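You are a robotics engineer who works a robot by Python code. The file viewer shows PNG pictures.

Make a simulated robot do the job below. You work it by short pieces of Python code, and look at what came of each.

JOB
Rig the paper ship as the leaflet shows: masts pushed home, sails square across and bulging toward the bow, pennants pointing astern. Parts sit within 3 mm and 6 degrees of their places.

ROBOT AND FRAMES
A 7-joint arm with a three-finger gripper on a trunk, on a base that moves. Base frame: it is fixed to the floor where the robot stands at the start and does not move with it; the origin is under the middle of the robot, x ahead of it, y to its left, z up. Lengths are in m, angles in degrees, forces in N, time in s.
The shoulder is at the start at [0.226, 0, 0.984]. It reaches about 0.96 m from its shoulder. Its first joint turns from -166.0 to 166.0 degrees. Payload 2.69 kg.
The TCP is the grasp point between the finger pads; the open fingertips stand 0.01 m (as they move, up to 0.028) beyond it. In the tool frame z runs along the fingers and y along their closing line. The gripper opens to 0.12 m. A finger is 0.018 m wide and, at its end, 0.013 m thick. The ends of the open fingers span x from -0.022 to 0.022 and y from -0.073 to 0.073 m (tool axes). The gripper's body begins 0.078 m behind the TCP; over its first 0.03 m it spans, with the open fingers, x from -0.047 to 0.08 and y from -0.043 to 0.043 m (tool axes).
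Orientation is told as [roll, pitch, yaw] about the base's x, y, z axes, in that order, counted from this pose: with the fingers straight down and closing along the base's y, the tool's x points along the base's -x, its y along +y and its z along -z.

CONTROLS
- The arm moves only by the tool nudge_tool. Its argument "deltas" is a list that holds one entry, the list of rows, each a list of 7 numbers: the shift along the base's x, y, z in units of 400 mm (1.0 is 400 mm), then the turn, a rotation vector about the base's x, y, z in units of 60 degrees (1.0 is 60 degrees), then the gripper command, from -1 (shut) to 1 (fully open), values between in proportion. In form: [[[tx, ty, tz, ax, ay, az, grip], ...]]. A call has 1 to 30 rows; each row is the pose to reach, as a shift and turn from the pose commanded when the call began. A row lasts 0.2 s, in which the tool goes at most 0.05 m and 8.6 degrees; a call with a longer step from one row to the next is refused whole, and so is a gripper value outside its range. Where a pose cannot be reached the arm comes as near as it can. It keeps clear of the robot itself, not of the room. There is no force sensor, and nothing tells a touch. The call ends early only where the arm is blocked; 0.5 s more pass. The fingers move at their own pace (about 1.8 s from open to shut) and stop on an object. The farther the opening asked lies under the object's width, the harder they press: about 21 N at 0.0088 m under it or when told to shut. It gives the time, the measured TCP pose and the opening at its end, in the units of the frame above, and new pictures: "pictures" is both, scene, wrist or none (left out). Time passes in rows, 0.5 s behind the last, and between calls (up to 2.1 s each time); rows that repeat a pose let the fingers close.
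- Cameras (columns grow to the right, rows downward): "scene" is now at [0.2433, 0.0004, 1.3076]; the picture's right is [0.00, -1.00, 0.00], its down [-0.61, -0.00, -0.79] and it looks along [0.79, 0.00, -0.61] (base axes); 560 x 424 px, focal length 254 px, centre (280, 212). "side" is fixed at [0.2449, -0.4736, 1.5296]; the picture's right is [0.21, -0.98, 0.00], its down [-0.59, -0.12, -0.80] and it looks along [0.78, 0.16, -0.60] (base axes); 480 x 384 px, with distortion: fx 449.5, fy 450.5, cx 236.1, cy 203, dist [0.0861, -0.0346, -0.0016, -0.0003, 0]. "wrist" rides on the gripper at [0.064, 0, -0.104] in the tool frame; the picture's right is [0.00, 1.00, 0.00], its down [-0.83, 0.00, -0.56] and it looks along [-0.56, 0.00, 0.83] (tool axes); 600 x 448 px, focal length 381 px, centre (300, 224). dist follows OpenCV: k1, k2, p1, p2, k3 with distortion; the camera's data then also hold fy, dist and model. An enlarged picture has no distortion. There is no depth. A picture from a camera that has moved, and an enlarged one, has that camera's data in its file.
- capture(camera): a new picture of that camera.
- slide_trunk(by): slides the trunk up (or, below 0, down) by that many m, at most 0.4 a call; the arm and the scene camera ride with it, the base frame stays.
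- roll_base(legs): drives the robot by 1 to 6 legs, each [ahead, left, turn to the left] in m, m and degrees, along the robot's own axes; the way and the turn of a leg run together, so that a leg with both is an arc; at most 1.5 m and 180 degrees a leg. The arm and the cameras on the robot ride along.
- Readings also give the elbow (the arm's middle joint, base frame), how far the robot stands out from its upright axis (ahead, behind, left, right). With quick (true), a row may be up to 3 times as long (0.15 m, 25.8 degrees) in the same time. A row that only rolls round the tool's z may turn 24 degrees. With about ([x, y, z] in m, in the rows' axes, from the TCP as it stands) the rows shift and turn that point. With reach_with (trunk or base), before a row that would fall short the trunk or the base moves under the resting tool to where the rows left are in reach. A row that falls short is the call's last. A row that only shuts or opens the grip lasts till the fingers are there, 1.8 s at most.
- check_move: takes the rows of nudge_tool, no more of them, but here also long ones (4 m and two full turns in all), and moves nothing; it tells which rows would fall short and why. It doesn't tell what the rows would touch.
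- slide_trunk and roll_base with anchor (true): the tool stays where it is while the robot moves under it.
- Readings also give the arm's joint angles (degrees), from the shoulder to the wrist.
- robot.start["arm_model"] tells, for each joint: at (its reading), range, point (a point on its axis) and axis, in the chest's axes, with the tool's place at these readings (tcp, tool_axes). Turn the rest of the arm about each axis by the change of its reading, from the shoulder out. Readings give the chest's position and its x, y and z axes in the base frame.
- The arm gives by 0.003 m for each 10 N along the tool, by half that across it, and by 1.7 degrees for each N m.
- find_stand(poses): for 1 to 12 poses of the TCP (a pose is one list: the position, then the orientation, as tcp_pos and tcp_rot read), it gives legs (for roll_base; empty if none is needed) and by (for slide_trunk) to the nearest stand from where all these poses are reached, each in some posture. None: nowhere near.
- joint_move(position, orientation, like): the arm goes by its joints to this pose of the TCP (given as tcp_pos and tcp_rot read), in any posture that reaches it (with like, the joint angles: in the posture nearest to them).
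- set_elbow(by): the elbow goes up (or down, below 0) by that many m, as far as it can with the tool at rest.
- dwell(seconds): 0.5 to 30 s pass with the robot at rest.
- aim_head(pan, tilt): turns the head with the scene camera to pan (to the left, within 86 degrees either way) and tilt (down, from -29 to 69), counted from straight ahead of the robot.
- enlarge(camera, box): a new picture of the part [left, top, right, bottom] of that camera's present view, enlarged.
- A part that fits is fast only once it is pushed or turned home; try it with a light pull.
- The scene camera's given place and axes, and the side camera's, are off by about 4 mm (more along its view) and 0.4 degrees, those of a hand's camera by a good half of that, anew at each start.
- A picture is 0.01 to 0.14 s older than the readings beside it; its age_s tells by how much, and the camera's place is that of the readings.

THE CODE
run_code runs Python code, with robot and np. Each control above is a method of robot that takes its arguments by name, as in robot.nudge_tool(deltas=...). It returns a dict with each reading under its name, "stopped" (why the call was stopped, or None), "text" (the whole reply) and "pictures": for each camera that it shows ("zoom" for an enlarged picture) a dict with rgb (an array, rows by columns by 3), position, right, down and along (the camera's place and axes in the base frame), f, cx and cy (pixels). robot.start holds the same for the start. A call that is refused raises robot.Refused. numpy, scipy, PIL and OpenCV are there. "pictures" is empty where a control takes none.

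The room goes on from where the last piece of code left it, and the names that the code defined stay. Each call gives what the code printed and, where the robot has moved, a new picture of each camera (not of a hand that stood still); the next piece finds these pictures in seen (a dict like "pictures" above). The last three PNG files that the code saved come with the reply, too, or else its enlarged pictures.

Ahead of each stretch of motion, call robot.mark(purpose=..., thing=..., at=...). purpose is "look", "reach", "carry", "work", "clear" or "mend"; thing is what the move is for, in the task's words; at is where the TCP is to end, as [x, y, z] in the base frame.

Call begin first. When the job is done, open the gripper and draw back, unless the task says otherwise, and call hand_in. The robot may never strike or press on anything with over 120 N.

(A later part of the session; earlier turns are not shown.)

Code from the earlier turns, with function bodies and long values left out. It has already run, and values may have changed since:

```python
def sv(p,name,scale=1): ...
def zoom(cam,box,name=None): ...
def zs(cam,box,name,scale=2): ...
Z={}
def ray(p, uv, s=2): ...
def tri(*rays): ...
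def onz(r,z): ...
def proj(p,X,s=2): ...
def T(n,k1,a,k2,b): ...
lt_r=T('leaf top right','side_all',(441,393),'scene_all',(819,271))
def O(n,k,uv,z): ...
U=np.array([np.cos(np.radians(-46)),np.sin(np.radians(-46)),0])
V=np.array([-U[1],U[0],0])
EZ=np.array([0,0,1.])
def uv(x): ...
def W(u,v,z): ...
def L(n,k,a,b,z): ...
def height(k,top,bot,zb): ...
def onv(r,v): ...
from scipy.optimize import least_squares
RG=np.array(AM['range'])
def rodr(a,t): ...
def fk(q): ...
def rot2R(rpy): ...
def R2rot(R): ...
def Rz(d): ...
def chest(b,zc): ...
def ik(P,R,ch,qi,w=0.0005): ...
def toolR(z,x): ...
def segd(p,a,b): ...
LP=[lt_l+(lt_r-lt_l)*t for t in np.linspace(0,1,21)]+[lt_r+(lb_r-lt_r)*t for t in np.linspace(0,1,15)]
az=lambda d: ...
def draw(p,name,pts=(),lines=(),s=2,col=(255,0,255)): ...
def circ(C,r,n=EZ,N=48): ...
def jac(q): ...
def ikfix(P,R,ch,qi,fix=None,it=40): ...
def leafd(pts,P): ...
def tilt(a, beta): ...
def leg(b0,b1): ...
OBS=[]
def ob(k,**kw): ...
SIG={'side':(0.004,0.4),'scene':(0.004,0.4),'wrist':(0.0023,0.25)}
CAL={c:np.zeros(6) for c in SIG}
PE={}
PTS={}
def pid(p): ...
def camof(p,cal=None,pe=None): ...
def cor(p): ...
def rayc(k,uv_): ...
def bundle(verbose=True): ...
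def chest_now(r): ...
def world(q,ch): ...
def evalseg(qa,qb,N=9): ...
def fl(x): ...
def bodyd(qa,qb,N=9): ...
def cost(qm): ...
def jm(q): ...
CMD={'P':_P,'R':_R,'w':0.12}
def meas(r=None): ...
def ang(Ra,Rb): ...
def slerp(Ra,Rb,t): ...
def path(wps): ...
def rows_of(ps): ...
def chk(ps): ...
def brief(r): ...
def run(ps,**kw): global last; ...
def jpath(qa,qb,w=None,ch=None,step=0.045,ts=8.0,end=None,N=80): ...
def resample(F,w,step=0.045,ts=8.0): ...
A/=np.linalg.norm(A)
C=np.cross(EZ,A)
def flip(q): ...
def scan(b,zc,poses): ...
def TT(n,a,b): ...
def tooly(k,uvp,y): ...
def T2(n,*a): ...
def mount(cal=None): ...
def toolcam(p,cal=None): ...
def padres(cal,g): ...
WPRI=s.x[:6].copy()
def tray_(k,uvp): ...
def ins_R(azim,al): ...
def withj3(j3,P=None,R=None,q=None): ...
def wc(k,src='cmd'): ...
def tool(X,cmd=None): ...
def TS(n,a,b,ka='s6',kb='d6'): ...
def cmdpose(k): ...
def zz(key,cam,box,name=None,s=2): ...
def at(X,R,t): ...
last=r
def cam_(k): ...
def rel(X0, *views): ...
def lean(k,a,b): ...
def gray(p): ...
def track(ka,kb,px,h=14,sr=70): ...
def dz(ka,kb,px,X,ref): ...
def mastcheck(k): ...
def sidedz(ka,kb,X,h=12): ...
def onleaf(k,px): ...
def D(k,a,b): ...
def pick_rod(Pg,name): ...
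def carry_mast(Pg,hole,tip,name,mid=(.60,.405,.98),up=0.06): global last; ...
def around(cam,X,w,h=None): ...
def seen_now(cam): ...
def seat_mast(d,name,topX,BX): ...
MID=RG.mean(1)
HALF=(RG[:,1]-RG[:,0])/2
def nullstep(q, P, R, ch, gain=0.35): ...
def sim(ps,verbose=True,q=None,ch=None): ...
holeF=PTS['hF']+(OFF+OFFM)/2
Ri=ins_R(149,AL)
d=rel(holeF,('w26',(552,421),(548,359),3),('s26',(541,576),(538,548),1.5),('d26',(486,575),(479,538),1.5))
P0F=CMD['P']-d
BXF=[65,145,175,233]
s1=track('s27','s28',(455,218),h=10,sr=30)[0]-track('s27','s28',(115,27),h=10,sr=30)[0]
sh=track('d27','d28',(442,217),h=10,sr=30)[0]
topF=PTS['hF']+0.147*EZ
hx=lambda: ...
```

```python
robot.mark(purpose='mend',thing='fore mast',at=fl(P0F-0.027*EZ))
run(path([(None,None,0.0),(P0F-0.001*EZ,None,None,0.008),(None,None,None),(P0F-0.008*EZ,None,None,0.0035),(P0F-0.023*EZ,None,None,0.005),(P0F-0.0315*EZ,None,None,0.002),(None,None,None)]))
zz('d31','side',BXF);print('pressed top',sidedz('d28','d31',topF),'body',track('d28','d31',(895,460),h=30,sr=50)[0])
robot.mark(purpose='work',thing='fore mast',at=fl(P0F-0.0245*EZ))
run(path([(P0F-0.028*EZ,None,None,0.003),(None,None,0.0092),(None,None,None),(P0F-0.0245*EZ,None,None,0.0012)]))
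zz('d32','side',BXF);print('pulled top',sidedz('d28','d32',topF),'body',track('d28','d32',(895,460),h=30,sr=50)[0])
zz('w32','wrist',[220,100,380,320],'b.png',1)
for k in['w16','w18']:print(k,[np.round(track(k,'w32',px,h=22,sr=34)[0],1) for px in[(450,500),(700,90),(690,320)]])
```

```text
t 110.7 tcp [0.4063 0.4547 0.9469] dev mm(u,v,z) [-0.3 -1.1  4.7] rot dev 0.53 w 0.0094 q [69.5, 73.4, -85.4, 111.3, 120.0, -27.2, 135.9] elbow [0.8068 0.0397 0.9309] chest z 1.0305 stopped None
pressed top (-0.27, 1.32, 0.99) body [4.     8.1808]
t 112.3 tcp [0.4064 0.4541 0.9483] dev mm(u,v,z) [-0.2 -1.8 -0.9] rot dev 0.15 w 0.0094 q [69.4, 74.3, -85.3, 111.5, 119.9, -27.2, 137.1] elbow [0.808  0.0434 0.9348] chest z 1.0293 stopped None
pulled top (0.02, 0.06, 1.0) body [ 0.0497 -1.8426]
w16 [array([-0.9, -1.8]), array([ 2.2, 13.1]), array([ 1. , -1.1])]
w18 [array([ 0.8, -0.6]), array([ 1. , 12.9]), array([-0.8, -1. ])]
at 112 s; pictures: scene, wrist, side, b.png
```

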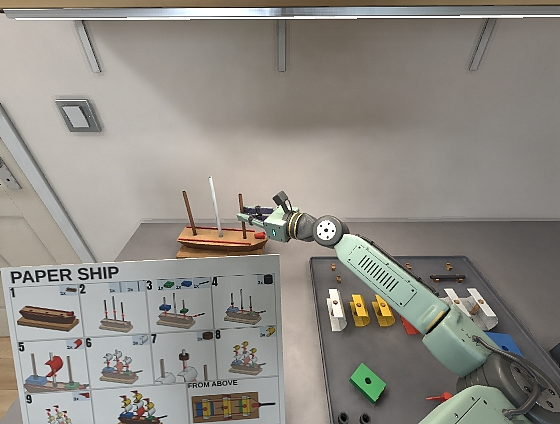

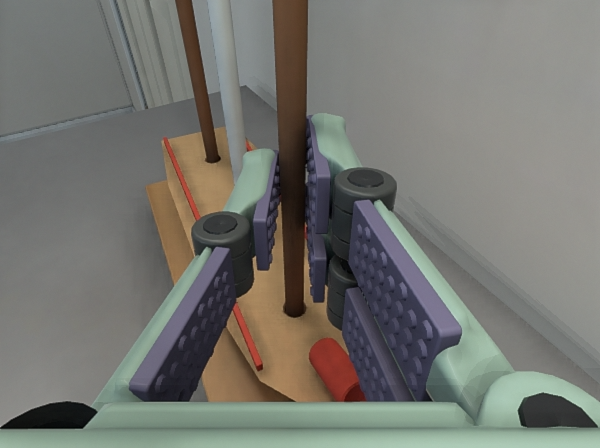

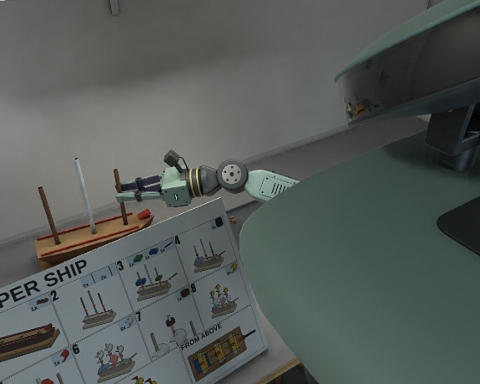

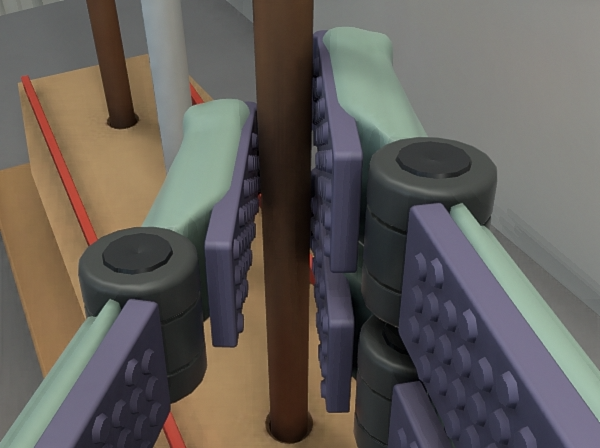

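```python
ob('s27',hM=(236,685),hF=(505,702),tM=(115,27));ob('d27',hF=(525,685),tM=(97,124))
ob('s22',hA=(283,653),hM=(523,668),hF=(747,682),tA=(180,254),bow=(967,696),stR=(111,709));ob('db',hA=(234,731),hM=(487,658),hF=(708,594),tA=(114,340),bow=(912,535))
ob('w7',hA=(592.5,434));ob('w21',hM=(564,439));ob('w26',hF=(552,421));ob('w6h',bow=(655,455));ob('w28',hF=(219,57))
ob('s26',hF=(541,576),bow=(826,596));ob('d26',hF=(486,575),bow=(824,477))
zz('s33','scene',[235,235,328,305]);zz('d33','side',[180,165,260,229])
sv(Z['s33'],'a.png',1);sv(Z['d33'],'b.png',1)
def hz(k,px,z): 
    X=onz(ray(cam_(k),px),z);return np.round(np.array([(X-PTS['hM'])@A,(X-PTS['hM'])@C])*1000,1)
zd=PTS['hM'][2]
print('far rail inner foot',hz('s3h',(131,290),zd),hz('s3h',(893,337),zd),'near rail outer foot',hz('s3h',(43,428),zd),hz('s3h',(853,479),zd))
for h in[0.004,0.005,0.006]:print(h,'near top inner',hz('s3h',(42,405),zd+h),'outer',hz('s3h',(38,410),zd+h),'far inner top',hz('s3h',(126,273),zd+h),'wrist rail',hz('w7',(141,50),zd+h+.002),hz('w7',(178,50),zd+h+.002),hz('w7',(1045,705),zd+h+.002))
for a,b in[('g1','g2'),('g3','g4'),('g2','g3'),('g4','g1'),('bl1','bl2'),('bl3','bl4'),('bl2','bl3'),('bl4','bl1')]:
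    v=PTS[b]-PTS[a];print(a,b,round(np.linalg.norm(v[:2])*1000,1),round(np.degrees(np.arctan2(v@V,v@U)),1))
```

```text
far rail inner foot [-115.5   26.9] [95.7 27.3] near rail outer foot [-115.9  -29.5] [ 95.5 -28.3]
0.004 near top inner [-117.1  -25.3] outer [-117.3  -27.2] far inner top [-117.    29.2] wrist rail [-115.3  -29.2] [-114.8  -26.4] [-53.7  26.1]
0.005 near top inner [-116.4  -26.3] outer [-116.6  -28.3] far inner top [-116.3   28. ] wrist rail [-114.6  -29.2] [-114.1  -26.4] [-53.3  25.8]
0.006 near top inner [-115.7  -27.4] outer [-115.9  -29.3] far inner top [-115.6   26.8] wrist rail [-113.8  -29.1] [-113.4  -26.3] [-52.9  25.6]
g1 g2 51.1 -47.6
g3 g4 51.3 132.4
g2 g3 39.2 42.3
g4 g1 39.2 -137.3
bl1 bl2 61.1 -95.5
bl3 bl4 63.7 82.8
bl2 bl3 49.8 -9.1
bl4 bl1 51.6 174.0
at 112 s; pictures: a.png, b.png
```

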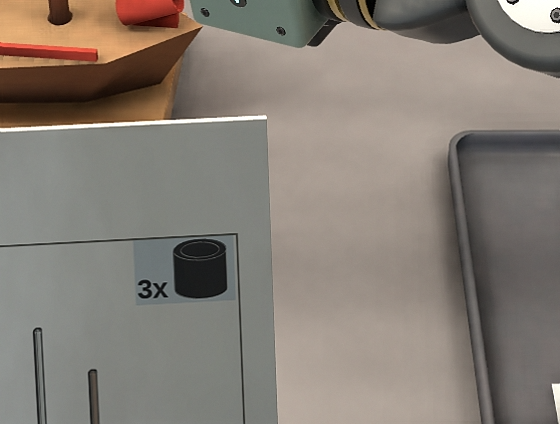

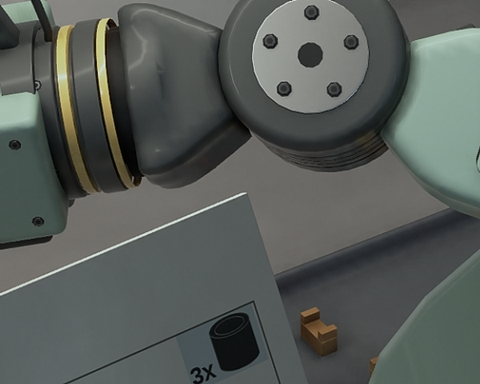

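```python
ob('s33',lc=(534,232));ob('d33',lc=(494,386))
import inspect
def bundle(verbose=True):
    names=sorted({n for n,_,_ in OBS if len({pid(Z[k]) for m,k,_ in OBS if m==n})>1})
    obs=[o for o in OBS if o[0] in names]
    pids=sorted({pid(Z[k]) for _,k,_ in obs if Z[k]['cam']!='side'})
    tight={pid(Z[k]) for _,k,_ in obs if Z[k]['cam']=='wrist' and 'cmd' in Z[k]}
    cams=list(SIG);keys=sorted({k for _,k,_ in obs})
    X0=[PTS[n] if n in PTS else tri(*[rayc(k,x) for m,k,x in obs if m==n])[0] for n in names]
    x0=np.r_[np.concatenate([CAL[c] for c in cams]),np.concatenate([PE.get(i,np.zeros(6)) for i in pids]),np.ravel(X0)]
    idx={k:(np.array([names.index(n) for n,kk,_ in obs if kk==k]),np.array([x for n,kk,x in obs if kk==k])) for k in keys}
    PID={k:pid(Z[k]) for k in keys}
    def un(x): return {c:x[6*i:6*i+6] for i,c in enumerate(cams)},{p:x[18+6*i:24+6*i] for i,p in enumerate(pids)},x[18+6*len(pids):].reshape(-1,3)
    def res(x,split=False):
        cal,pe,X=un(x);out={}
        for k in keys:
            p=Z[k];o,R=camof(p,cal[p['cam']],pe.get(PID[k],np.zeros(6)));d=(X[idx[k][0]]-o)@R
            out[k]=(np.c_[d[:,0]/d[:,2]*p['f']+p['cx'],d[:,1]/d[:,2]*p['f']+p['cy']]*2-idx[k][1])
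        if split:return out
        r=[v.ravel()/(2.0 if PID[k] in tight else 1.2) for k,v in out.items()]
        for c in['side','scene']:r+=[cal[c][:3]/SIG[c][0],np.degrees(cal[c][3:])/SIG[c][1]]
        r+=[(cal['wrist'][:3]-WPRI[:3])/np.array([.0005,.0007,.001]),np.degrees(cal['wrist'][3:]-WPRI[3:])/0.15]
        for i in pids:r+=[pe[i][:3]/(0.0006 if i in tight else 0.0012),np.degrees(pe[i][3:])/0.1]
        return np.concatenate(r)
    s=least_squares(res,x0,x_scale=0.001,loss='soft_l1',f_scale=2,max_nfev=12)
    cal,pe,X=un(s.x);CAL.update(cal);PE.update(pe);PTS.update(dict(zip(names,X)))
    for c in cams:print(c,np.round(cal[c][:3]*1000,1),np.round(np.degrees(cal[c][3:]),2))
    if verbose:
        for i in sorted(tight):print(' ',np.round(pe[i][:3]*1000,1),np.round(np.degrees(pe[i][3:]),2))
    o=res(s.x,True)
    for k,v in o.items():
        for j,e in zip(idx[k][0],v):
            if np.abs(e).max()>4:print('  out',k,names[j],e)
bundle()
for n in ['hA','hM','hF','tA','tM','bow','lc','green','blue','be1','be2','kL','pg1','s1c']:print(n,uv(PTS[n]))
A=(PTS['bow']-(PTS['stL']+PTS['stR'])/2)*[1,1,0];A/=np.linalg.norm(A);C=np.cross(EZ,A);AZ=np.degrees(np.arctan2(A@V,A@U));v=PTS['hF']-PTS['hA'];print('ship az',AZ,np.degrees(np.arctan2(v@V,v@U)))
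sh=PTS['lc']-lt_r;LPa=np.array(LP)+sh;print('leaflet shift',sh)
MARG=np.array([30,16,26,13,32,16,31.])
def nullstep(q,P,R,ch,gain=0.35):
    ex=np.sign(q-MID)*np.maximum(0,np.abs(q-MID)-(HALF-MARG))
    if not ex.any():return q
    n=np.linalg.svd(jac(q)[3])[2][-1]
    return ikfix(P,R,ch,np.clip(q-n*(n@ex)*gain*2,RG[:,0],RG[:,1]))[0]
Rg=toolR(-EZ,az(132.4));Gg=PTS['green']*[1,1,0]
Pc=CMD['P'].copy()
ps=path([(None,None,0.026),(Pc+0.04*az(-31)+0.012*EZ,None,None,0.025),(W(.54,.38,1.0),slerp(Ri,Rg,.25),0.05),(W(.63,.25,.98),slerp(Ri,Rg,.7),None),(Gg+0.945*EZ,Rg,None)]);q=sim(ps)
c0,Rc=chest_now(last)
for dzs in[0.08,0.11]:print(dzs);sim([(Gg+(0.945-dzs)*EZ,Rg,0),(Gg+0.836*EZ,Rg,0)],q=q,ch=(c0-dzs*EZ,Rc))
Rb=toolR(-EZ,az(140))
for dzs in[0.16,0.19,0.22]:
    for z in[0.86,0.835]:print('bead',dzs,z,end=' ');sim([(PTS['be1']*[1,1,0]+z*EZ,Rb,0)]*3,q=q,ch=(c0-dzs*EZ,Rc))
```

```text
side [1.  0.2 1.1] [ 0.11  0.21 -0.03]
scene [-3.9  2.5  2.7] [ 0.34 -0.01  0.14]
wrist [ 1.6  2.7 -1.5] [ 0.13  0.07 -0.  ]
  [ 0.2  0.3 -0.1] [-0.01  0.   -0.  ]
  [-0.4  0.1 -0. ] [-0.   -0.01  0.  ]
  [ 0.3  0.4 -0.1] [-0.01  0.01 -0.  ]
  [-0.5  1.5 -0.3] [-0.03 -0.01  0.  ]
  [0.4 0.1 0. ] [-0.    0.01  0.  ]
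  [ 0.  -0.2  0.3] [ 0.01  0.01 -0.01]
  out w28 hF [-0.2225 -7.5987]
hA [0.2409 0.479  0.8605]
hM [0.3187 0.4717 0.8603]
hF [0.3902 0.4641 0.8607]
tA [0.2408 0.4794 1.0081]
tM [0.3179 0.4729 1.054 ]
bow [0.4594 0.4568 0.861 ]
lc [0.4921 0.1937 1.0634]
green [0.6562 0.1074 0.8212]
blue [0.946  0.1626 0.8299]
be1 [0.6004 0.0534 0.8184]
be2 [0.6373 0.0518 0.8191]
kL [0.8925 0.3543 0.8179]
pg1 [0.6177 0.2551 0.8529]
s1c [0.6086 0.2123 0.8072]
ship az -5.704426135929444 -5.684050182180798
leaflet shift [ 0.0133 -0.0016 -0.007 ]
sim: n 15 q [120. 123. -68. 140. 127. -78. 160.] elbow [ 0.7678 -0.2321  1.2373] min elbow z 0.929 leaf 0.153 err 0.0000 wrist top 1.002 margin 1
0.08
sim: n 2 q [118. 122. -73. 142. 123. -75. 162.] elbow [ 0.7774 -0.2248  1.1483] min elbow z 1.148 leaf 0.159 err 0.0000 wrist top 0.000 margin 1
0.11
sim: n 2 q [119. 122. -68. 140. 127. -78. 161.] elbow [ 0.7715 -0.2317  1.1225] min elbow z 1.123 leaf 0.159 err 0.0000 wrist top 0.000 margin 1
bead 0.16 0.86 sim: n 3 q [128. 121. -44. 142. 143. -89. 157.] elbow [ 0.7461 -0.2771  1.0743] min elbow z 1.074 leaf 0.103 err 0.0000 wrist top 0.000 margin 3
bead 0.16 0.835 sim: n 3 q [128. 121. -47. 145. 141. -85. 157.] elbow [ 0.7472 -0.2773  1.0728] min elbow z 1.071 leaf 0.101 err 0.0000 wrist top 0.000 margin 2
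bead 0.19 0.86 sim: n 3 q [127. 121. -41. 138. 146. -93. 157.] elbow [ 0.7445 -0.2751  1.0478] min elbow z 1.048 leaf 0.103 err 0.0000 wrist top 0.000 margin 3
bead 0.19 0.835 sim: n 3 q [128. 121. -43. 141. 144. -90. 157.] elbow [ 0.7459 -0.2769  1.0447] min elbow z 1.044 leaf 0.101 err 0.0000 wrist top 0.000 margin 3
bead 0.22 0.86 sim: n 3 q [127. 122. -38. 134. 148. -97. 157.] elbow [ 0.7428 -0.2712  1.0227] min elbow z 1.023 leaf 0.103 err 0.0000 wrist top 0.000 margin 2
bead 0.22 0.835 sim: n 3 q [127. 121. -40. 137. 146. -94. 157.] elbow [ 0.7442 -0.2745  1.0185] min elbow z 1.019 leaf 0.101 err 0.0000 wrist top 0.000 margin 3
at 112 s; pictures: none, as the robot has not moved
```

```python
HA=PTS['hA']*[1,1,0];HM=PTS['hM']*[1,1,0];HF=PTS['hF']*[1,1,0]
def lean_R(xaz,beta):
    # tool +x (camera side) toward azimuth xaz; beta>0 leans the hand toward the camera side
    h=az(xaz);b=np.radians(beta);return toolR(-EZ*np.cos(b)-h*np.sin(b),h*np.cos(b)-EZ*np.sin(b))
Rg=lean_R(222.4,0)
ps=path([(None,None,0.026),(Pc+0.04*az(-31)+0.012*EZ,None,None,0.025),(W(.54,.38,1.0),slerp(Ri,Rg,.25),0.05),(W(.63,.25,.98),slerp(Ri,Rg,.7),None),(Gg+0.945*EZ,Rg,None)]);qg=sim(ps)
sim([(Gg+0.836*EZ,Rg,0)]*2,q=qg,ch=(c0-0.08*EZ,Rc))
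Rg2=lean_R(312.4,0)
qg2=sim([(Gg+0.945*EZ,slerp(Rg,Rg2,t),0) for t in np.linspace(0,1,10)],q=qg);sim([(Gg+0.836*EZ,Rg2,0)]*2,q=qg2,ch=(c0-0.08*EZ,Rc))
def trial(name,R,X,zs,q,P1,R1,ch=None):
    via=W(.56,.40,1.06)
    F=[(P1+(via-P1)*t,slerp(R1,R,t),0) for t in np.linspace(0,1,10)]+[(via+(X+zs[0]*EZ-via)*t,R,0) for t in np.linspace(0,1,8)]
    q=sim(F,False,q,ch)
    for z0,z in zip([zs[0]]+zs,zs):
        print(name,z,end=' ');q=sim([(X+zz_*EZ,R,0) for zz_ in np.linspace(z0,z,4)],True,q,ch)
P1=Gg+0.945*EZ
trial('fore V',lean_R(AZ+270,0),HF,[1.04,0.935],qg2,P1,Rg2)
trial('aft V',lean_R(AZ+270,0),HA,[1.045,1.0,0.935],qg2,P1,Rg2)
trial('aft lean15',lean_R(AZ+270,15),HA,[1.045,0.93],qg2,P1,Rg2)
trial('aft lean25',lean_R(AZ+270,25),HA,[1.045,0.90],qg2,P1,Rg2)
trial('aft bow22',lean_R(AZ+180,-22),HA,[1.065,0.99],qg,P1,Rg)
trial('aft sailV',lean_R(AZ+180,-7),HA,[1.07,0.99,0.955],qg,P1,Rg)
trial('main V',lean_R(AZ+230,0),HM,[1.087,1.06,0.985],qg,P1,Rg)
```

```text
sim: n 17 q [ 107.   97.  -62.  140.  117. -102.   85.] elbow [ 0.8443 -0.1889  1.0926] min elbow z 0.929 leaf 0.153 err 0.0000 wrist top 1.111 margin 7
sim: n 2 q [108.  96. -67. 142. 112. -99.  85.] elbow [ 0.8458 -0.1922  0.9993] min elbow z 0.998 leaf 0.159 err 0.0000 wrist top 0.000 margin 5
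sim: n 10 q [ 106.   95.  -61.  140.  116. -104.   -4.] elbow [ 0.8482 -0.1815  1.0778] min elbow z 1.078 leaf 0.160 err 0.0000 wrist top 0.000 margin 7
sim: n 2 q [ 107.   94.  -66.  142.  112. -101.   -4.] elbow [ 0.8476 -0.1888  0.991 ] min elbow z 0.987 leaf 0.159 err 0.0000 wrist top 0.000 margin 5
fore V 1.04 sim: n 4 q [  26.  113.  -84.   67.  110. -104.   51.] elbow [0.6106 0.1955 1.1748] min elbow z 1.175 leaf 0.139 err 0.0000 wrist top 1.275 margin 11
fore V 0.935 sim: n 4 q [ 30. 106. -88.  78. 105. -95.  55.] elbow [0.637  0.2032 1.1273] min elbow z 1.127 leaf 0.134 err 0.0000 wrist top 1.275 margin 11
aft V 1.045 sim: n 4 q [   1.  113.  -91.   44.  108. -106.   52.] elbow [0.4639 0.2158 1.1719] min elbow z 1.171 leaf 0.090 err 0.0000 wrist top 1.280 margin 9
aft V 1.0 sim: n 4 q [   4.  111.  -92.   52.  107. -101.   55.] elbow [0.4843 0.2241 1.1545] min elbow z 1.154 leaf 0.075 err 0.0000 wrist top 1.280 margin 9
aft V 0.935 sim: n 4 q [  7. 106. -93.  59. 105. -96.  58.] elbow [0.5026 0.2333 1.1263] min elbow z 1.126 leaf 0.051 err 0.0000 wrist top 1.235 margin 14
aft lean15 1.045 sim: n 4 q [  10.  110.  -80.   66.   92. -100.   63.] elbow [0.5168 0.2212 1.1608] min elbow z 1.161 leaf 0.083 err 0.0000 wrist top 1.272 margin 13
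aft lean15 0.93 sim: n 4 q [ 13. 102. -85.  77.  86. -92.  69.] elbow [0.5425 0.2354 1.1055] min elbow z 1.106 leaf 0.054 err 0.0000 wrist top 1.272 margin 14
aft lean25 1.045 sim: n 4 q [ 13. 110. -79.  77.  84. -96.  69.] elbow [0.5397 0.2196 1.1593] min elbow z 1.159 leaf 0.089 err 0.0000 wrist top 1.258 margin 13
aft lean25 0.9 sim: n 4 q [ 16.  99. -87.  88.  75. -87.  78.] elbow [0.5617 0.2354 1.0895] min elbow z 1.089 leaf 0.063 err 0.0000 wrist top 1.258 margin 14
aft bow22 1.065 sim: n 4 q [ 16. 111. -82.  60. 118. -90. 145.] elbow [0.5559 0.2144 1.1659] min elbow z 1.166 leaf 0.102 err 0.0000 wrist top 1.283 margin 12
aft bow22 0.99 sim: n 4 q [ 20. 107. -85.  69. 116. -82. 147.] elbow [0.5799 0.2206 1.1345] min elbow z 1.134 leaf 0.096 err 0.0000 wrist top 1.283 margin 13
aft sailV 1.07 sim: n 4 q [   4.  114.  -85.   46.  109. -104.  142.] elbow [0.4853 0.2153 1.1761] min elbow z 1.176 leaf 0.094 err 0.0000 wrist top 1.304 margin 10
aft sailV 0.99 sim: n 4 q [ 10. 108. -87.  59. 108. -96. 147.] elbow [0.5195 0.228  1.1415] min elbow z 1.142 leaf 0.068 err 0.0000 wrist top 1.304 margin 10
aft sailV 0.955 sim: n 4 q [ 11. 106. -89.  62. 108. -92. 148.] elbow [0.5288 0.2309 1.1294] min elbow z 1.129 leaf 0.062 err 0.0000 wrist top 1.224 margin 16
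main V 1.087 sim: n 4 q [  12.  117.  -87.   51.  110. -109.   89.] elbow [0.5271 0.2053 1.1943] min elbow z 1.194 leaf 0.114 err 0.0000 wrist top 1.322 margin 6
main V 1.06 sim: n 4 q [  14.  115.  -87.   56.  110. -106.   91.] elbow [0.5407 0.209  1.1836] min elbow z 1.184 leaf 0.110 err 0.0000 wrist top 1.322 margin 6
main V 0.985 sim: n 4 q [  18.  109.  -88.   66.  107. -100.   96.] elbow [0.5671 0.2182 1.1504] min elbow z 1.150 leaf 0.097 err 0.0000 wrist top 1.295 margin 9
at 112 s; pictures: none, as the robot has not moved
```

```python
robot.mark(purpose='clear',thing='fore mast',at=fl(Pc+0.04*az(-31)))
ps=path([(None,None,0.026),(Pc+0.04*az(-31)+0.012*EZ,None,None,0.025)])
run(ps)
Rg=lean_R(312.4,0)
ps=path([(W(.55,.37,0.99),lean_R(175,-48),0.05),(W(.64,.23,.975),lean_R(245,-12),None),(Gg+0.945*EZ,Rg,None)]);sim(ps)
txt=robot.check_move(deltas=[rows_of(ps)])['text'];print(txt)
def trunk(by):
    global last
    z0=last['trunk travel left (down, up)'][1]
    r=robot.slide_trunk(by=float(by));last=r;CMD['P']=CMD['P']+by*EZ;brief(r);print('trunk left',z0,r['trunk travel left (down, up)'])
if 'every row' in txt:
    robot.mark(purpose='reach',thing='green cabin',at=fl(Gg+0.836*EZ))
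    if run(ps): trunk(-0.085)
    zz('w34','wrist',[170,110,430,330],'a.png')
```

```text
t 113.8 tcp [0.4393 0.4343 0.9599] dev mm(u,v,z) [-1.5 -0.9 -1.3] rot dev 0.14 w 0.0264 q [74.8, 73.1, -83.1, 113.8, 121.8, -31.8, 135.8] elbow [0.8207 0.0121 0.9299] chest z 1.0294 stopped None
sim: n 25 q [ 107.   97.  -62.  140.  116. -102.   -4.] elbow [ 0.8457 -0.1862  1.0873] min elbow z 0.944 leaf 0.155 err 0.0000 wrist top 1.196 margin 7
every row is in reach
t 119.2 tcp [0.6542 0.106  0.9428] dev mm(u,v,z) [-2.  -1.3 -2.2] rot dev 0.33 w 0.0499 q [108.8, 99.7, -62.7, 140.7, 117.3, -98.7, -6.0] elbow [ 0.8404 -0.2022  1.1065] chest z 1.0308 stopped None
t 120.8 tcp [0.6552 0.1059 0.8594] dev mm(u,v,z) [-1.  -1.5 -0.6] rot dev 0.17 w 0.0499 q [108.6, 99.9, -62.9, 140.5, 117.4, -98.7, -5.7] elbow [ 0.8396 -0.1979  1.0235] chest z 0.9466 stopped None
trunk left 0.005 [-0.523, 0.09]
at 121 s; pictures: scene, wrist, side, a.png
```

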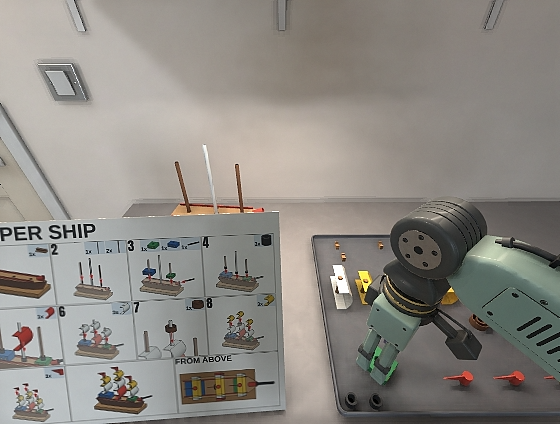

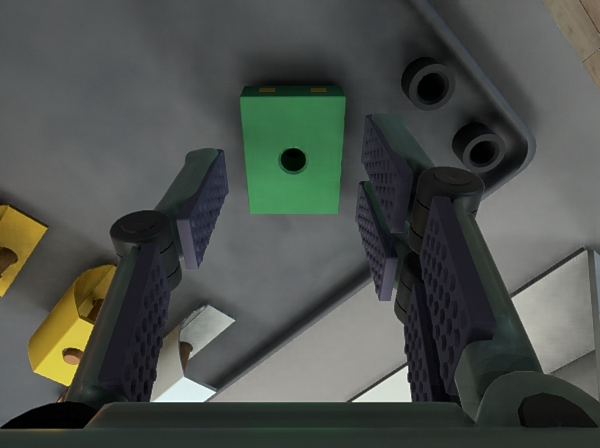

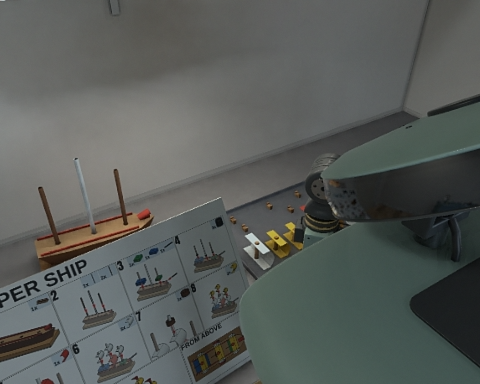

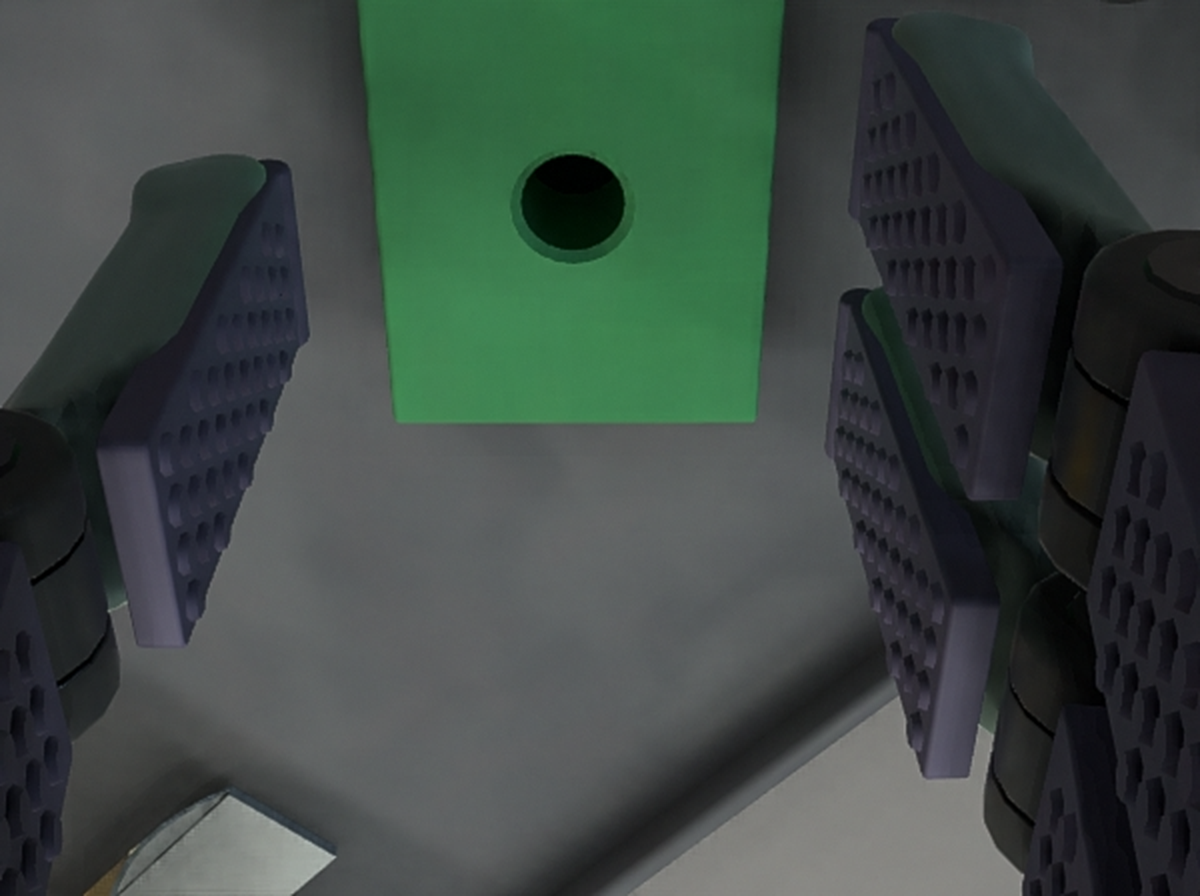

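```python
zz('w35','wrist',[195,75,395,225],'a.png');zz('w35b','wrist',[390,45,540,185],'b.png')
def tz(k,px,z):
    return onz(ray(toolcam(Z[k]),px),z)*1000
for zt in[0.039]:
    print(tz('w34',(573,206),zt),tz('w34',(396,422),zt),tz('w34',(756,422),zt))
```

```text
[-2.8503 -0.8978 39.    ] [-28.6149 -20.6516  39.    ] [-28.6124  19.0637  39.    ]
at 121 s; pictures: a.png, b.png
```

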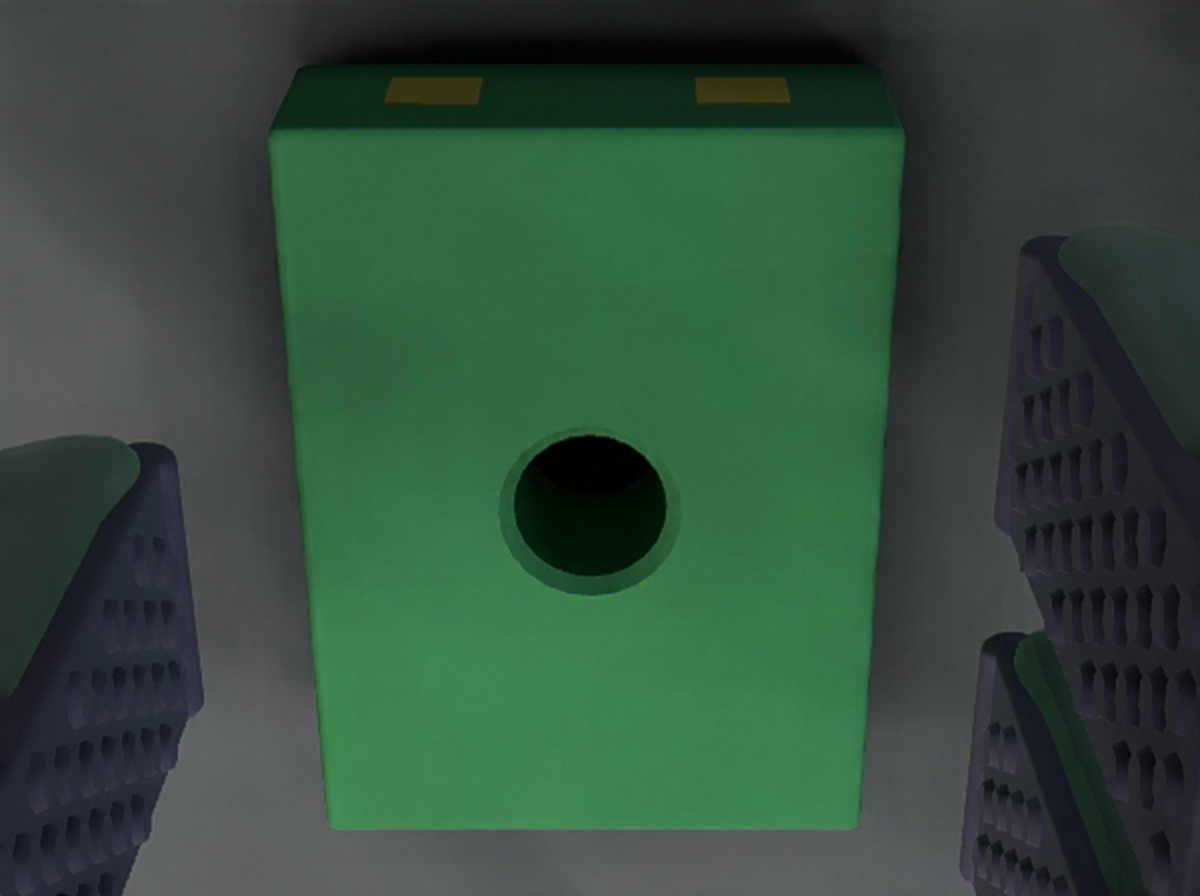

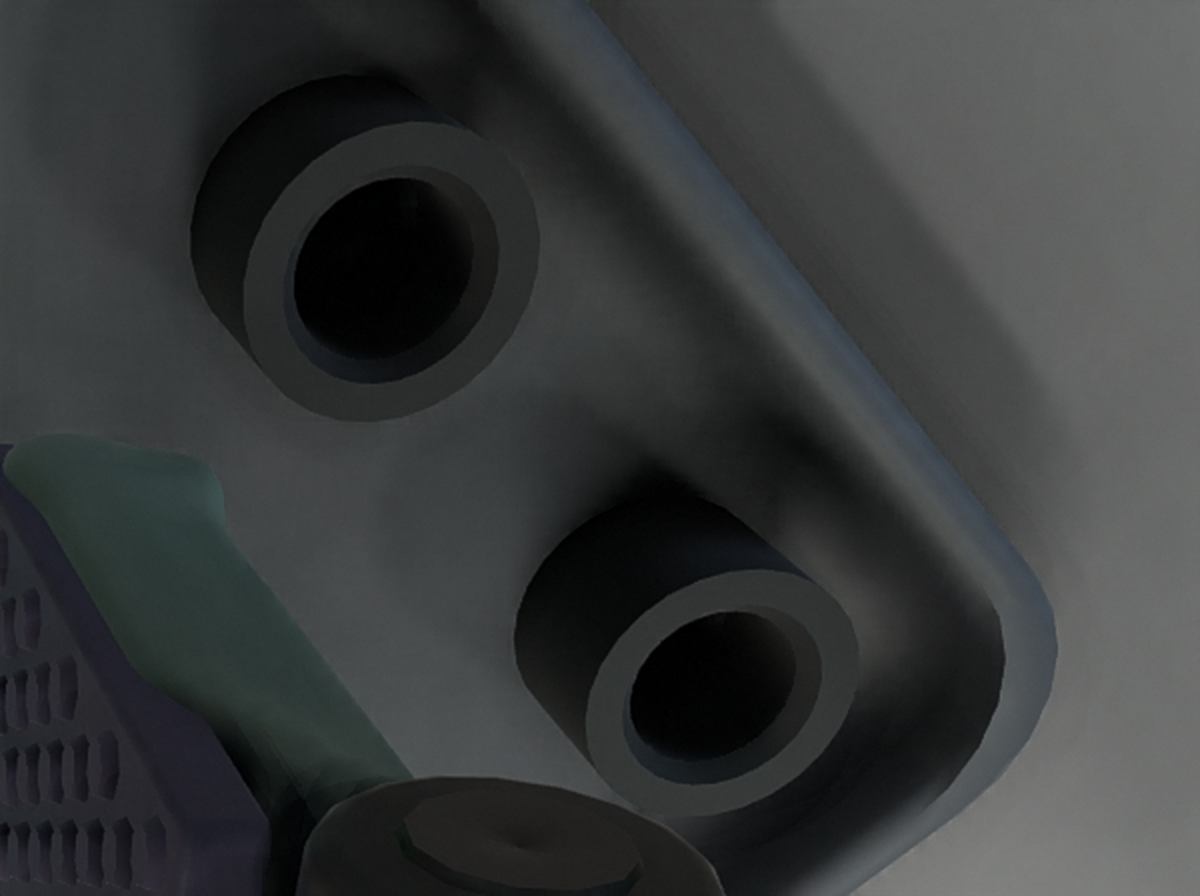

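```python
def tz(k,px,z,cal=None): return onz(ray(toolcam(Z[k],WPRI if cal is None else cal),px),z)*1000
zt=CMD['P'][2]-PTS['green'][2];print(zt)
cs=np.array([tz('w35',p,zt) for p in[(269,130),(905,128),(859,830),(329,830)]]);print(cs,cs.mean(0),'hole',tz('w35',(590,511),zt),np.linalg.norm(tz('w35',(500,511),zt)-tz('w35',(680,511),zt)),np.linalg.norm(tz('w35',(514,505),zt+.001)-tz('w35',(666,505),zt+.001)))
for n,px,y in[('L tip',(170,447),-.0254),('L tip2',(203,710),-.0254),('R tip',(1022,243),.0254),('R tip2',(996,522),.0254),('R2 tip',(982,640),.0254)]:
    o,d=ray(toolcam(Z['w35'],WPRI),px);print(n,(o+d*(y-o[1])/d[1])*1000)
for n,px in[('be2',(391,272)),('be1',(722,693))]:print(n,uv(onz(ray(wc('w35b'),px),0.8187)),uv(PTS[n]))
print('bead dia',np.linalg.norm(onz(ray(wc('w35b'),(244,295)),0.8187)-onz(ray(wc('w35b'),(539,245)),0.8187)))
for z in[0.812,0.815,0.818]:
    print(z,'rim outer',[uv(onz(ray(wc('w35b'),px),z))[:2] for px in[(592,5),(1030,570),(840,890)]],'inner',[uv(onz(ray(wc('w35b'),px),z))[:2] for px in[(975,585),(880,845)]])
    print('   other views: outer',uv(onz(rayc('w2c',(700,198)),z))[1],uv(onz(rayc('w2c',(700,163)),z))[1],uv(onz(rayc('s2c',(500,612)),z))[1])
```

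```text
0.038782923166677974
[[ 24.74   -20.0912  38.7829]
 [ 24.877   19.3893  38.7829]
 [-26.5295  19.4336  38.7829]
 [-26.5271 -20.0764  38.7829]] [-0.8599 -0.3362 38.7829] hole [-0.8231 -0.3929 38.7829] 12.294314266730465 10.437578051958306
L tip [  9.9785 -25.4     23.9672]
L tip2 [ -8.4247 -25.4     24.5666]
R tip [21.2136 25.4    27.6957]
R tip2 [ 3.568  25.4    27.3183]
R2 tip [-5.2433 25.4    28.2597]
be2 [0.6356 0.0536 0.8187] [0.6373 0.0518 0.8191]
be1 [0.5982 0.0552 0.8187] [0.6004 0.0534 0.8184]
bead dia 0.016999099211307656
0.812 rim outer [array([0.6364, 0.0363]), array([0.5863, 0.0365]), array([0.5745, 0.0577])] inner [array([0.588 , 0.0395]), array([0.5756, 0.0538])]
   other views: outer 0.0393240194429903 0.031506389085877315 0.040260234323144774
0.815 rim outer [array([0.6376, 0.0368]), array([0.5885, 0.037 ]), array([0.5769, 0.0577])] inner [array([0.5901, 0.0399]), array([0.5779, 0.054 ])]
   other views: outer 0.03766475533698172 0.029906119936001806 0.03830314481628014
0.818 rim outer [array([0.6388, 0.0372]), array([0.5906, 0.0374]), array([0.5792, 0.0578])] inner [array([0.5923, 0.0403]), array([0.5803, 0.0541])]
   other views: outer 0.036005491230973 0.028305850786126234 0.0363460553094155
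at 121 s; pictures: none, as the robot has not moved
```

```python
Pg=CMD['P']+CMD['R']@np.array([-0.00085,-0.00035,0]);Pg[2]=0.8368
robot.mark(purpose='reach',thing='green cabin',at=fl(Pg))
run(path([(Pg+0.005*EZ,None,None,0.02),(Pg,None,None,0.005),(None,None,None),(None,None,0.0378)]))
zz('w36','wrist',[185,100,405,265])
assert 0.038<last['width']<0.041
Rfg=lean_R(AZ+270,0)
robot.mark(purpose='carry',thing='green cabin',at=fl(HF+0.94*EZ))
trunk(0.087)
ps=path([(W(.63,.25,1.01),slerp(Rg,Rfg,.5),None),(W(.48,.425,1.06),Rfg,None),(HF+0.02*A+1.058*EZ,None,None,0.035),(HF+1.056*EZ,None,None,0.02)]);sim(ps)
run(ps)
zz('w37','wrist',[185,100,405,265],'a.png');zz('s37','scene',[195,150,288,220],'b.png');zz('d37','side',[75,125,155,189],'c.png')
```

```text
t 122.3 tcp [0.656  0.1076 0.8356] dev mm(u,v,z) [ 0.2 -0.7 -1.2] rot dev 0.17 w 0.04 q [108.6, 98.1, -66.5, 142.2, 113.6, -97.4, -5.3] elbow [ 0.843  -0.1955  1.0136] chest z 0.9466 stopped None
t 124.0 tcp [0.6556 0.107  0.923 ] dev mm(u,v,z) [-0.3 -1.2 -0.8] rot dev 0.17 w 0.04 q [108.7, 98.4, -66.5, 142.2, 113.8, -97.1, -5.4] elbow [ 0.8436 -0.1973  1.0982] chest z 1.0312 stopped None
trunk left 0.09 [-0.61, 0.003]
sim: n 15 q [  26.  115.  -84.   66.  110. -105.   50.] elbow [0.6068 0.1949 1.1844] min elbow z 1.125 leaf 0.142 err 0.0000 wrist top 1.295 margin 8
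t 127.5 tcp [0.3884 0.4639 1.0549] dev mm(u,v,z) [-1.9 -0.2 -1.1] rot dev 0.22 w 0.04 q [26.0, 115.2, -84.7, 66.5, 111.4, -104.2, 50.2] elbow [0.6084 0.1895 1.1894] chest z 1.0328 stopped None
at 127 s; pictures: scene, wrist, side, a.png, b.png, c.png
```

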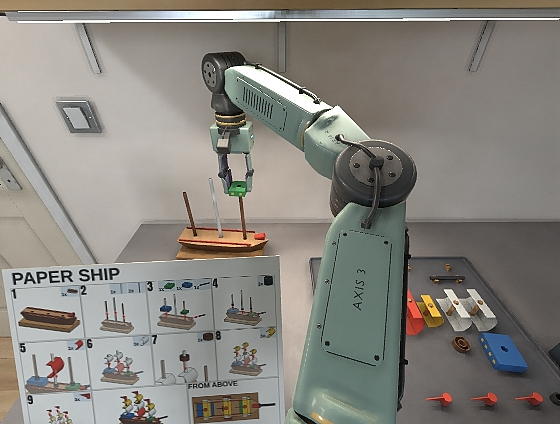

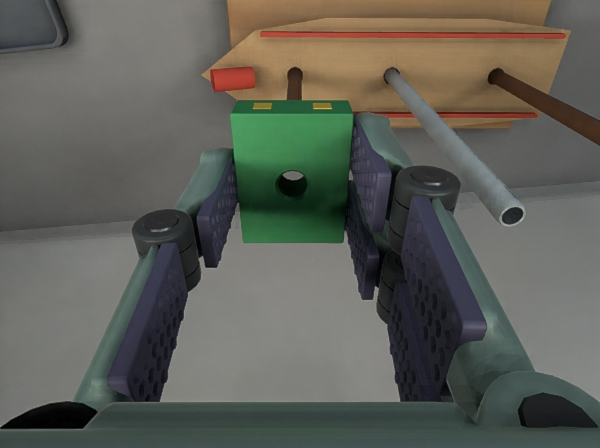

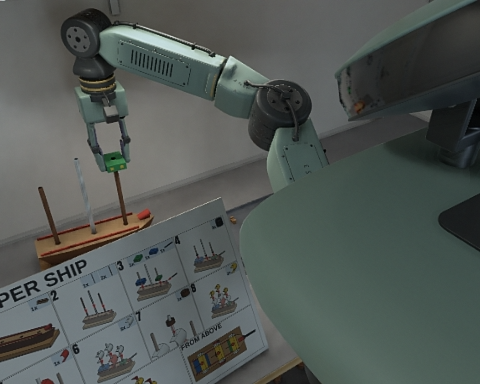

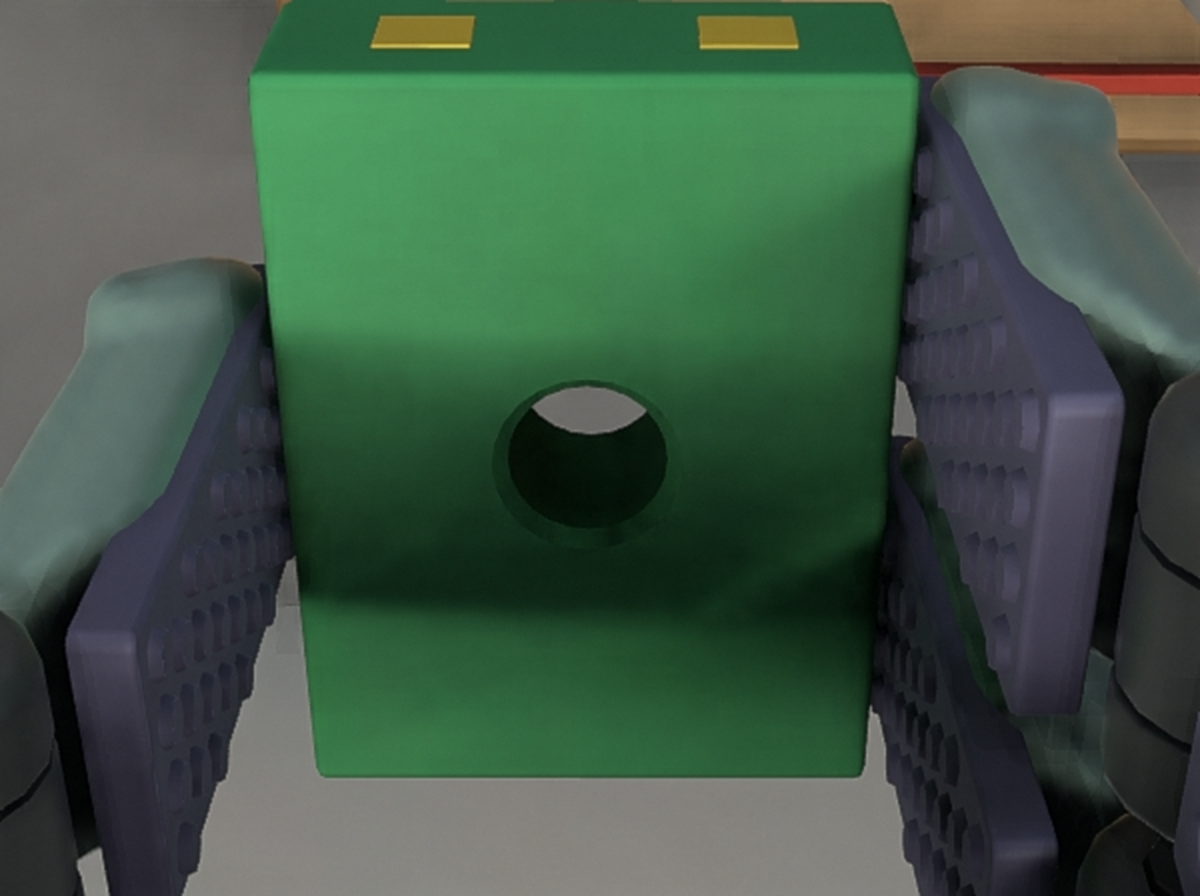

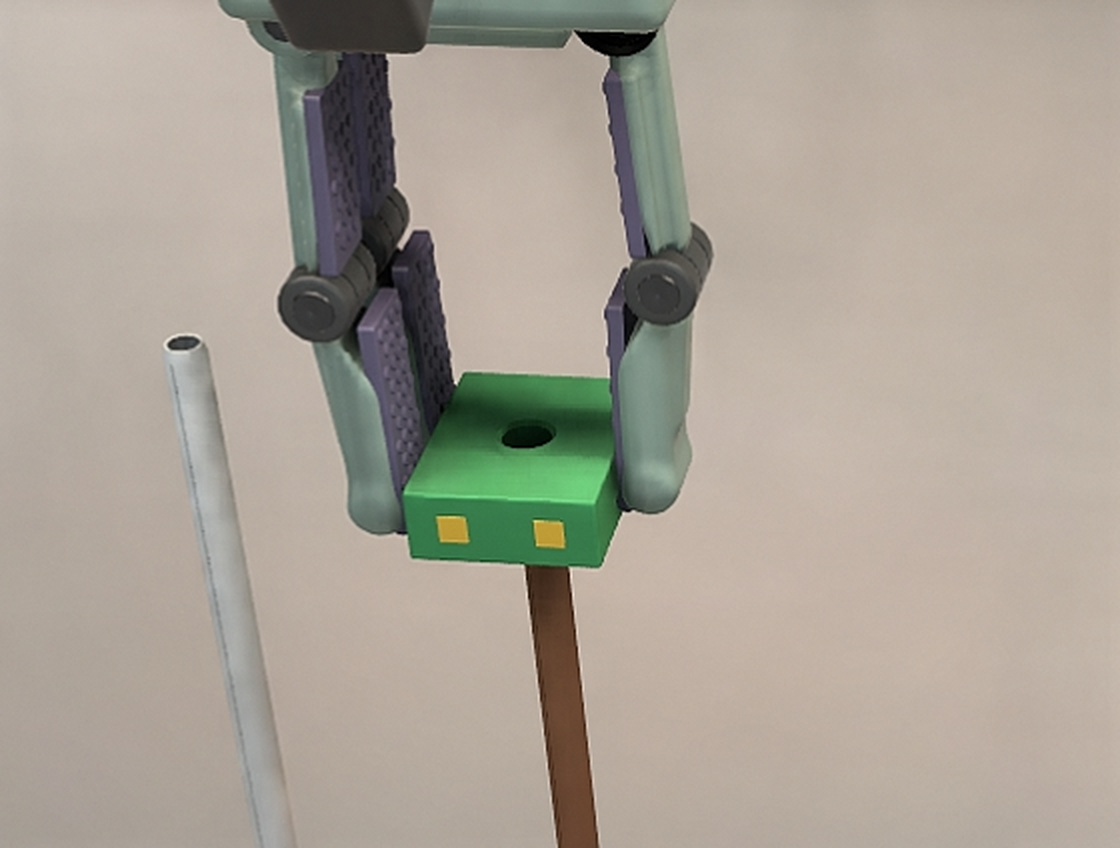

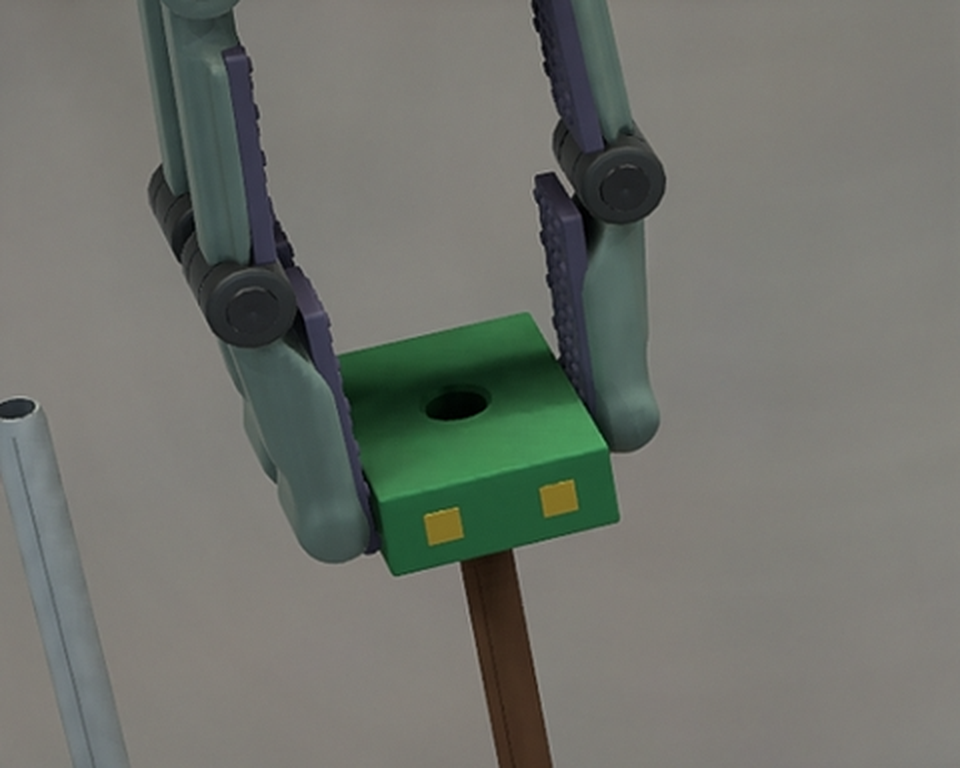

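```python
zz('w38','wrist',[190,10,430,130],'a.png');zz('w39','wrist',[440,20,600,240],'b.png');zz('s38','scene',[170,165,290,256],'c.png')
```

```text
at 127 s; pictures: a.png, b.png, c.png
```

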